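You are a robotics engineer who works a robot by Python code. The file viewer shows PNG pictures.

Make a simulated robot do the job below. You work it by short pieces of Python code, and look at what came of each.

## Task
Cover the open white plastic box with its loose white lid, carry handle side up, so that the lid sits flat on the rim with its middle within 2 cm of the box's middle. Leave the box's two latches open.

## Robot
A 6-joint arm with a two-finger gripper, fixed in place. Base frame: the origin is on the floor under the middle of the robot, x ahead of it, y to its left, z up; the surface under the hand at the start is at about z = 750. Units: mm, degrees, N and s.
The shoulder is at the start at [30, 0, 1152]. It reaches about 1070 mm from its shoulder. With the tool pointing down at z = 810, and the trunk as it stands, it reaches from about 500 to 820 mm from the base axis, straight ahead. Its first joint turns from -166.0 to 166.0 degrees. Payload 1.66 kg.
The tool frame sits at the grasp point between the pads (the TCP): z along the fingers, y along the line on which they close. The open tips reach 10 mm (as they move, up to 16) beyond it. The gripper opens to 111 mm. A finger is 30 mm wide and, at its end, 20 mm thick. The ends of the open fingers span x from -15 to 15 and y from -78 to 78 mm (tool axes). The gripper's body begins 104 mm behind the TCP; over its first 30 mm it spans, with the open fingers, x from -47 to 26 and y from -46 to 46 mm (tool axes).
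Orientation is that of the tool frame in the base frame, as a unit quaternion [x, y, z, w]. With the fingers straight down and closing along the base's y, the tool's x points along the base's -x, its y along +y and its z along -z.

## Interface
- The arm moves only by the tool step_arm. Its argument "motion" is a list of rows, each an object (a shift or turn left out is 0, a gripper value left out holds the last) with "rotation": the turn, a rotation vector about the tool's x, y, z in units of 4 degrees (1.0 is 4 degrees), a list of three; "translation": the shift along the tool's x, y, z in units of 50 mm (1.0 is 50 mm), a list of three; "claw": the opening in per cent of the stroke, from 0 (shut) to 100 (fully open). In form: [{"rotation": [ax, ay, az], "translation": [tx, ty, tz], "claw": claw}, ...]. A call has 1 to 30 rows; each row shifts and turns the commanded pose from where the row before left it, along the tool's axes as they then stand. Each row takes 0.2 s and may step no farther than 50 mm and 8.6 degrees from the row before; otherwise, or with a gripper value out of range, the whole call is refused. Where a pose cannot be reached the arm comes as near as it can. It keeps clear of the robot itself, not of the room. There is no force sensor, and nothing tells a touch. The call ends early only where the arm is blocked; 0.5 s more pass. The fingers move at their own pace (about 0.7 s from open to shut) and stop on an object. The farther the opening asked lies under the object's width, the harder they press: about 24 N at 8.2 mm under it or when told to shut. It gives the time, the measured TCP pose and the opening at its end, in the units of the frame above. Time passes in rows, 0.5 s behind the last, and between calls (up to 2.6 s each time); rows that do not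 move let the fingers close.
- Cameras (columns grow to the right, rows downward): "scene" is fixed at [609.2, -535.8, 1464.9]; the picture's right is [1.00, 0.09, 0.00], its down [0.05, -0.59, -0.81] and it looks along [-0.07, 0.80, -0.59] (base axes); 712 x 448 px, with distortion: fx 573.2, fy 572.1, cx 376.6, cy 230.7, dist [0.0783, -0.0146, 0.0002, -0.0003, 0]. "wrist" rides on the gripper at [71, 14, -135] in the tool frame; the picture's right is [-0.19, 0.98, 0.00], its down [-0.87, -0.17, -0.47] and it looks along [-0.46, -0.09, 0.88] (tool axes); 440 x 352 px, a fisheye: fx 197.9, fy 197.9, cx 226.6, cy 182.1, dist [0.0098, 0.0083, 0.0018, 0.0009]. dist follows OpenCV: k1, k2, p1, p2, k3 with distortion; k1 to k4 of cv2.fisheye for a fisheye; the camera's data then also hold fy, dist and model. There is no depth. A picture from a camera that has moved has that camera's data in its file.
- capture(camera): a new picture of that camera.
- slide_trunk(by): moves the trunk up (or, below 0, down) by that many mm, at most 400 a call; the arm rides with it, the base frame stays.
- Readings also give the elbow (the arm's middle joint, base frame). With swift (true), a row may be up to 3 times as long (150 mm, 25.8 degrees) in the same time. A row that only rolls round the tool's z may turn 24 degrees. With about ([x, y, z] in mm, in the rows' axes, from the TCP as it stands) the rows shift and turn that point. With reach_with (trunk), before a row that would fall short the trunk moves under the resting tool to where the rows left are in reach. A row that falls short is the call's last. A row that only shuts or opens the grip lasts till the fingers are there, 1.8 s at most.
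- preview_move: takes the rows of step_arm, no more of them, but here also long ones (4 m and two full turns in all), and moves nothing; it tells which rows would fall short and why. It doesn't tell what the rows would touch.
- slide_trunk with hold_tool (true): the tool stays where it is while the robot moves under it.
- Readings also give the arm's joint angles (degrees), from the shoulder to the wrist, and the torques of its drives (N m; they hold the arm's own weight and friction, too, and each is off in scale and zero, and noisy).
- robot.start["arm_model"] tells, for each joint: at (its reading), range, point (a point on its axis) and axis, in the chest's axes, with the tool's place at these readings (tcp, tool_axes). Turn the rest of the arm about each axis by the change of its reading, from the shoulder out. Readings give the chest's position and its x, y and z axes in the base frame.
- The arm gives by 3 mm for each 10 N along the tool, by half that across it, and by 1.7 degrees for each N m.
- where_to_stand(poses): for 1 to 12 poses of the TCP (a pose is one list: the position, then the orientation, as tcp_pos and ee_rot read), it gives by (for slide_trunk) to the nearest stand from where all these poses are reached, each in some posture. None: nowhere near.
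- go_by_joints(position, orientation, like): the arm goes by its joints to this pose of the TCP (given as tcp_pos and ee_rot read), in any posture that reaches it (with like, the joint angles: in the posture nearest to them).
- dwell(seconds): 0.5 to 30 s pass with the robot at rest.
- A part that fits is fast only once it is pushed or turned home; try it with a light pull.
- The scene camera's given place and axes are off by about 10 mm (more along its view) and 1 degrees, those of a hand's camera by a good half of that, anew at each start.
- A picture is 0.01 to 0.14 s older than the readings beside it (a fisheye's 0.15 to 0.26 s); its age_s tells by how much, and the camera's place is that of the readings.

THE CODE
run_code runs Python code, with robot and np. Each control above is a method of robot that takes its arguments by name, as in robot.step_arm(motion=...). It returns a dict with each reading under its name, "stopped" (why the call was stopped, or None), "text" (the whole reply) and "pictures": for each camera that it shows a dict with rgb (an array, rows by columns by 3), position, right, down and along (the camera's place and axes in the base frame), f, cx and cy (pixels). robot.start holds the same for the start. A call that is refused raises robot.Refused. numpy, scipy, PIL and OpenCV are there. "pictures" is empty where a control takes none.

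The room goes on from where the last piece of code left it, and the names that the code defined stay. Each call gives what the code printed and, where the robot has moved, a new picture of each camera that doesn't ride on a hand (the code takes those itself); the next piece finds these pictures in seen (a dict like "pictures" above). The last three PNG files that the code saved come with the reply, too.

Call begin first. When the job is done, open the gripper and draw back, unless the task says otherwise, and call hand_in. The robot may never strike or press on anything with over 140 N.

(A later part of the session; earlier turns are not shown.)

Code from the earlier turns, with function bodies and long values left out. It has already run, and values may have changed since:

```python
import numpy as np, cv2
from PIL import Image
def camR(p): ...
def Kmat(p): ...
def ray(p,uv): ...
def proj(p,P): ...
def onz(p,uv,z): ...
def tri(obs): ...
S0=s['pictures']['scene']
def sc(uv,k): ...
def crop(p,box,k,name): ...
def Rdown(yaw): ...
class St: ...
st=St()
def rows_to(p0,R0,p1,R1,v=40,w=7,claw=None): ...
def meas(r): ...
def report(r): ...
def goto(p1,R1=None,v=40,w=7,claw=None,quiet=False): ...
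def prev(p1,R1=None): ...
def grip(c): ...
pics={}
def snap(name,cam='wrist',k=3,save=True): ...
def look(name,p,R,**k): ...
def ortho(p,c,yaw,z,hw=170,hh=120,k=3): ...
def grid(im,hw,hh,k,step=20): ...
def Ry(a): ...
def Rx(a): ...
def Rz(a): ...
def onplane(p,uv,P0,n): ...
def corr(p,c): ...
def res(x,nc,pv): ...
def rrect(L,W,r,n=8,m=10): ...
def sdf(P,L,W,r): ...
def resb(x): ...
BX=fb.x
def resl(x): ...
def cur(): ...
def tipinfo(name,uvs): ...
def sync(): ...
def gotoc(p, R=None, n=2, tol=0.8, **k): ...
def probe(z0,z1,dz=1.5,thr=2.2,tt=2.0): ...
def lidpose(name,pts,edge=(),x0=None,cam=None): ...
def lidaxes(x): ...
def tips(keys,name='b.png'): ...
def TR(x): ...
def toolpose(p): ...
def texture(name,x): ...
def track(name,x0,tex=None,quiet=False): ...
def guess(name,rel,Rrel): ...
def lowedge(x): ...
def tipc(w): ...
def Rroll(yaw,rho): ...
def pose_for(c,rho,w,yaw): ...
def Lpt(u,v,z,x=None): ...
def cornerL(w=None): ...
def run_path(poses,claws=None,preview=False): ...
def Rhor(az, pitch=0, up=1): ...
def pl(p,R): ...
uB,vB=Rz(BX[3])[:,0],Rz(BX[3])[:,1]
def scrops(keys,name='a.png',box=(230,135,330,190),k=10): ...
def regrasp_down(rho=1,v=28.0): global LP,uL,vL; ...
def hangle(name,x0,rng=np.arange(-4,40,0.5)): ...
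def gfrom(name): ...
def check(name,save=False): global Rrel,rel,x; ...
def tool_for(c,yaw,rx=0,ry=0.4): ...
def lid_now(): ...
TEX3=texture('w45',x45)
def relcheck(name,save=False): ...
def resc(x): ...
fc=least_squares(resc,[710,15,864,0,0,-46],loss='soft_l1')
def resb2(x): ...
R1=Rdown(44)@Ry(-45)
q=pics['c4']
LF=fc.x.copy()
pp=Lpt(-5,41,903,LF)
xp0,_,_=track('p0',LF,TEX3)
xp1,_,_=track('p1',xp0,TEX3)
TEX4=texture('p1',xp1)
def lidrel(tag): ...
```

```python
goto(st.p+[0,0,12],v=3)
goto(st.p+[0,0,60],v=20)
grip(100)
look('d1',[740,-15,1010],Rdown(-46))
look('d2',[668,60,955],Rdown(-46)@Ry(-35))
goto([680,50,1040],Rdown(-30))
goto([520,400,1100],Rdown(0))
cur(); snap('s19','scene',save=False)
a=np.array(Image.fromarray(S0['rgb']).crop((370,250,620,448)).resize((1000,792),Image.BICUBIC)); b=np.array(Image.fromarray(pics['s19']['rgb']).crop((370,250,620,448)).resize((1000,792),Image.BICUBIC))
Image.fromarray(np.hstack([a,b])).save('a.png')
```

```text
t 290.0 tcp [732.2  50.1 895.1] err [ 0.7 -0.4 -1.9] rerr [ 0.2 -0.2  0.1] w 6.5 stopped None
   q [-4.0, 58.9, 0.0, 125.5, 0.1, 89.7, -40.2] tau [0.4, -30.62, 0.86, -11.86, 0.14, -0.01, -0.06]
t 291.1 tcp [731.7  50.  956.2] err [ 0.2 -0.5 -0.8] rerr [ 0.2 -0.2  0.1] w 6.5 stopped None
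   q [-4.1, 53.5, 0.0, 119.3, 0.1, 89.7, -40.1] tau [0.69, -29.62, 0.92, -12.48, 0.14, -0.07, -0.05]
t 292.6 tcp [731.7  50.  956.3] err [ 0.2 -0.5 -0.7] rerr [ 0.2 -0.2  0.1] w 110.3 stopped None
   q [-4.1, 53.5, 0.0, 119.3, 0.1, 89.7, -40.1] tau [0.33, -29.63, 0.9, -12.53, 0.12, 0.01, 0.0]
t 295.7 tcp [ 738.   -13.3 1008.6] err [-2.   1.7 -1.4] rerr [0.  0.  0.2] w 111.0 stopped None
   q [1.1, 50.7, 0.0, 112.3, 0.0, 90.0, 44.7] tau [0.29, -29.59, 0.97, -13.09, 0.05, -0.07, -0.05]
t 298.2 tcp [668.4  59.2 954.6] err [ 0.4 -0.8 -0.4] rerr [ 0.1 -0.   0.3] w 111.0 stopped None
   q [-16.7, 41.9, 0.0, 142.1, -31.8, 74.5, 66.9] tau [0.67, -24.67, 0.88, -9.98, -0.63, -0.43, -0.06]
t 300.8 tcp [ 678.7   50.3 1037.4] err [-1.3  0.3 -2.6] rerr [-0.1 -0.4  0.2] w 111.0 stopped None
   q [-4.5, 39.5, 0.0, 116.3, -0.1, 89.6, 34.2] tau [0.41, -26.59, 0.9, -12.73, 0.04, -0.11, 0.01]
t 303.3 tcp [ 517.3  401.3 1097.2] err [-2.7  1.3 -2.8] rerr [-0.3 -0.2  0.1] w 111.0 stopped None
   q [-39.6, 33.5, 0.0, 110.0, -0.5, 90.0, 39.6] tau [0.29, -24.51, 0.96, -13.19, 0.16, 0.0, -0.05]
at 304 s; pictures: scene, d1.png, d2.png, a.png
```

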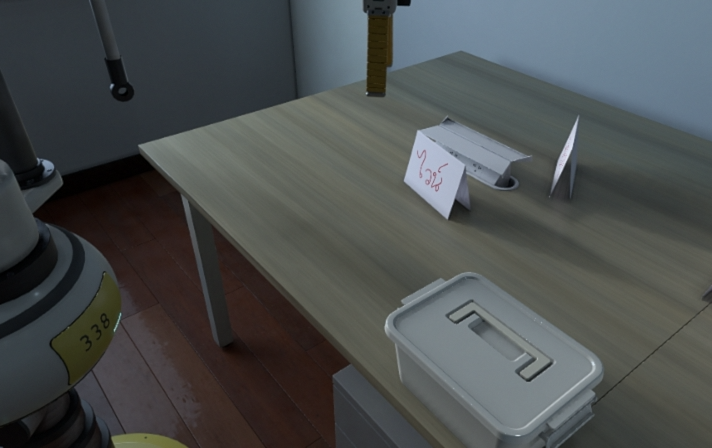

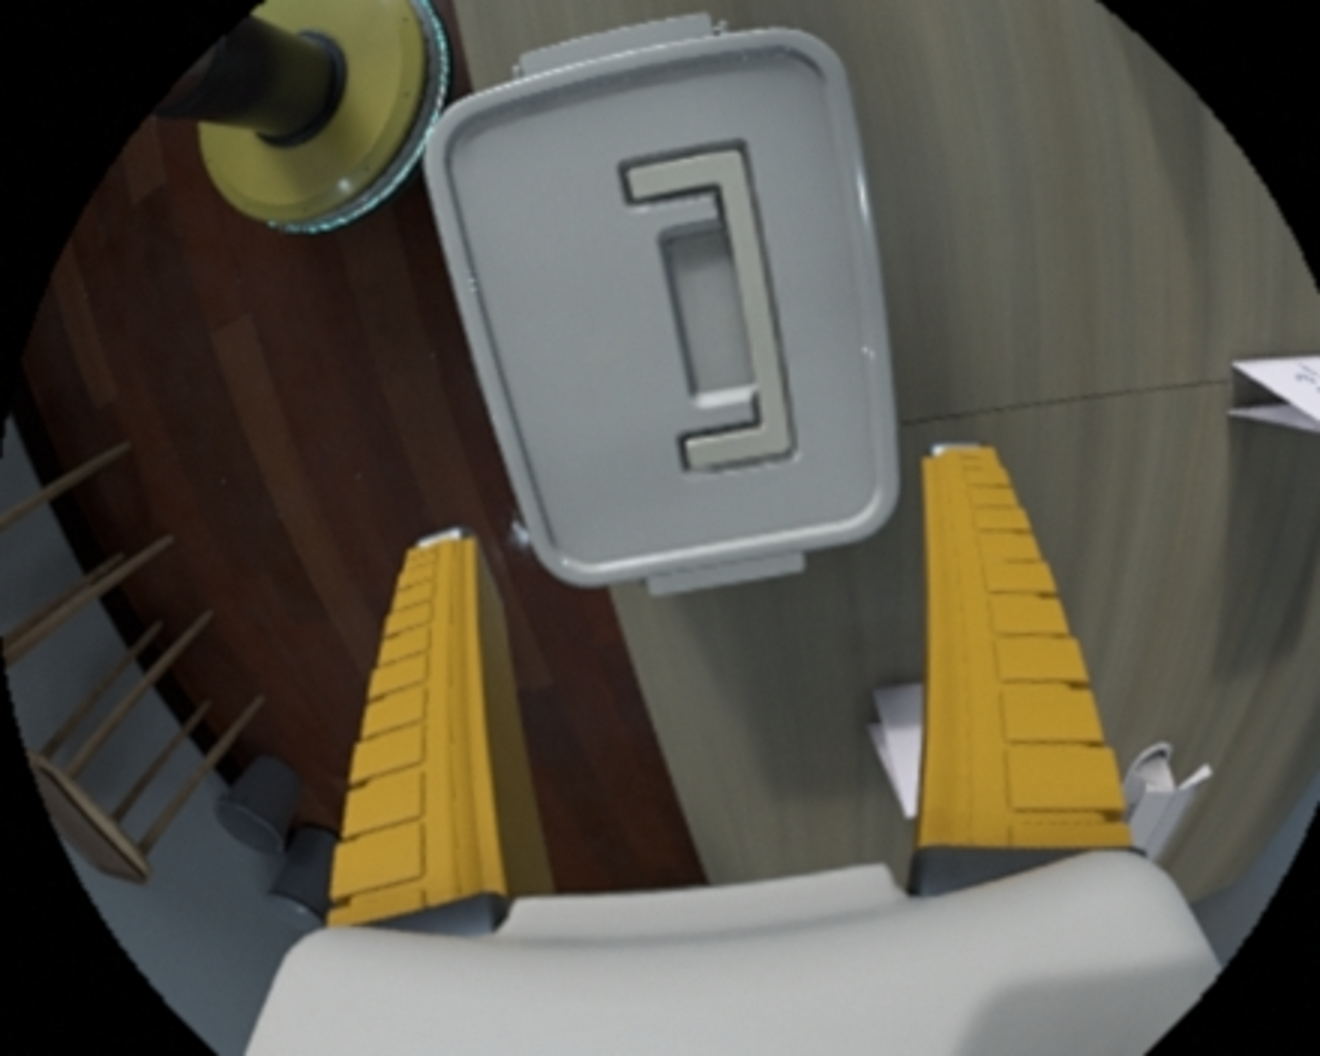

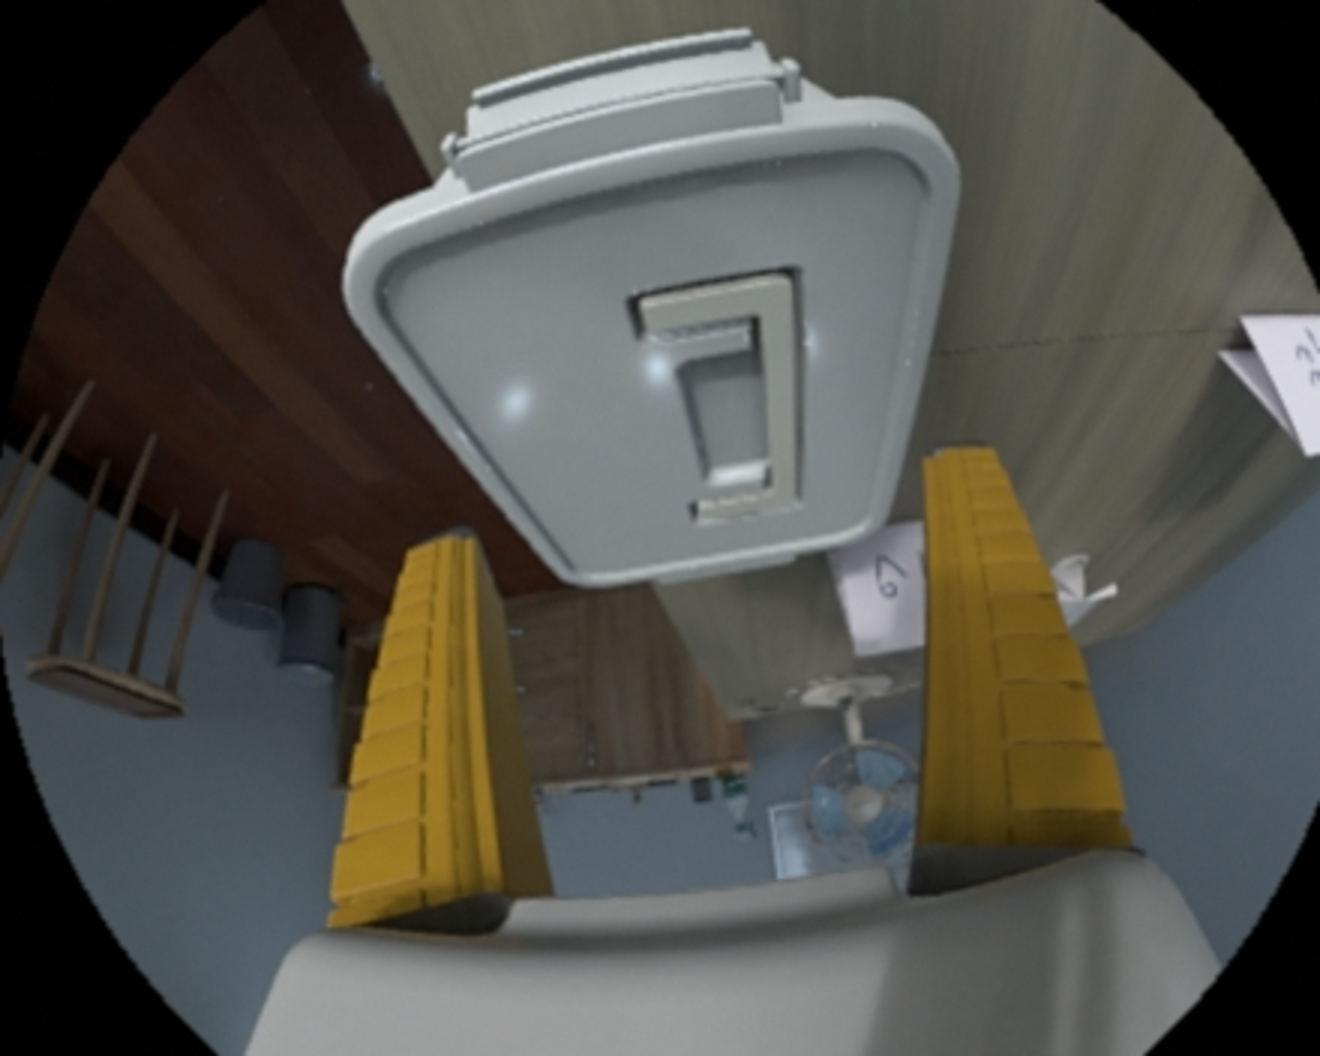

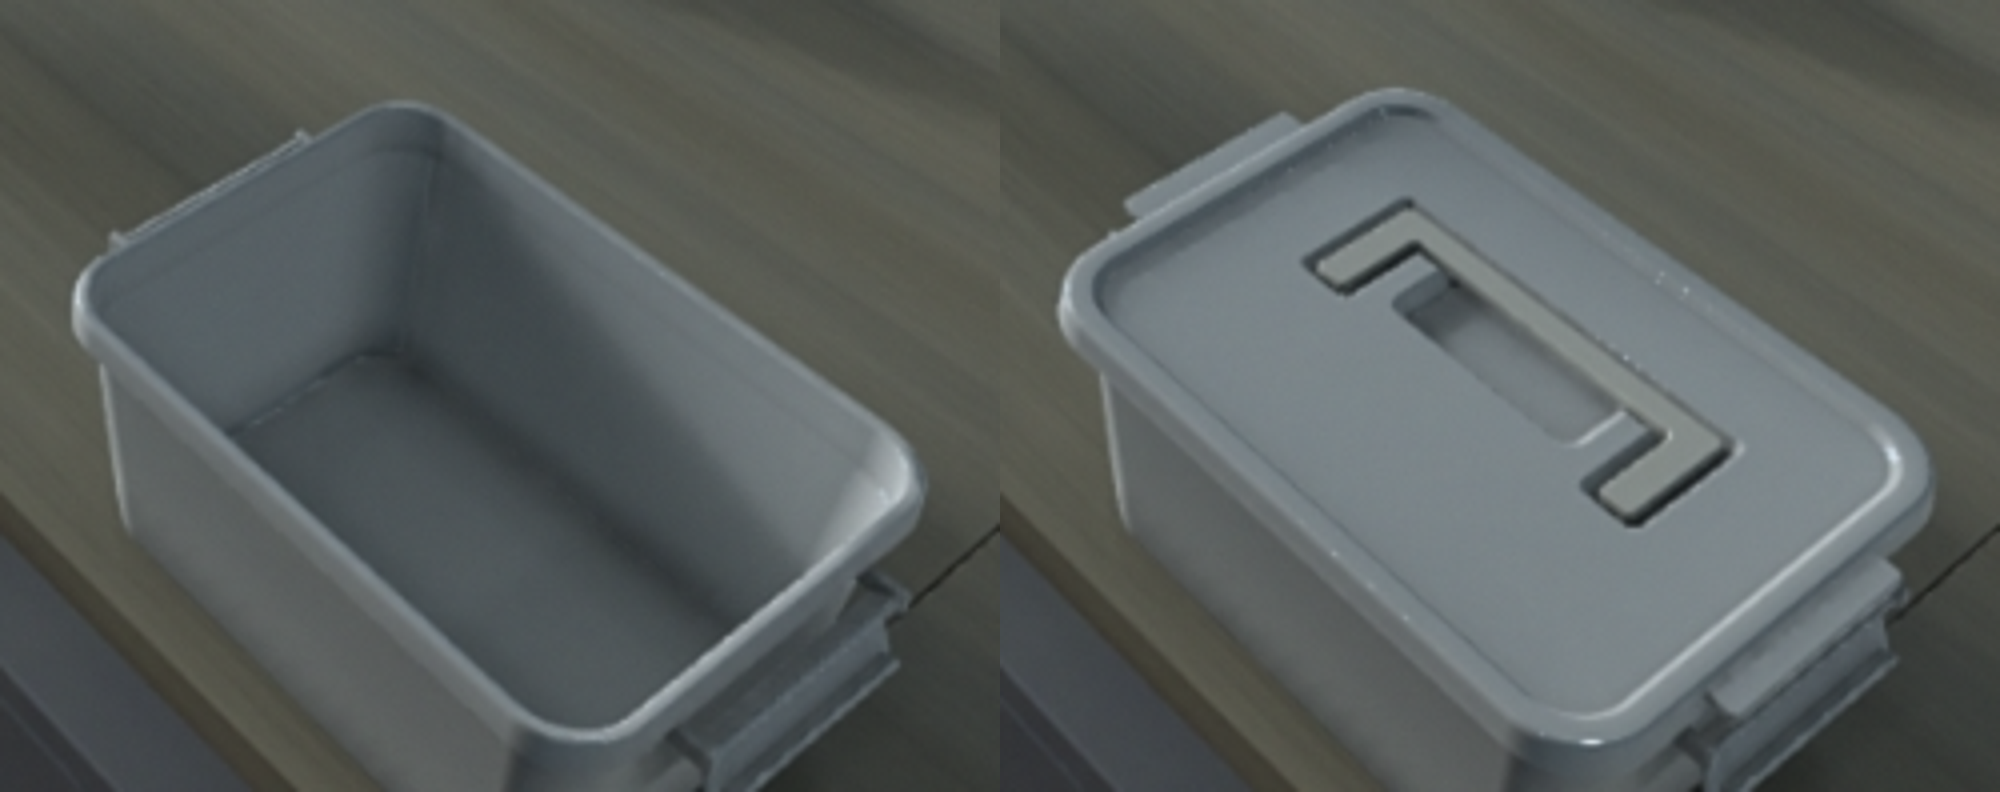

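Request:
hand_in()

```text
Handed in.
```

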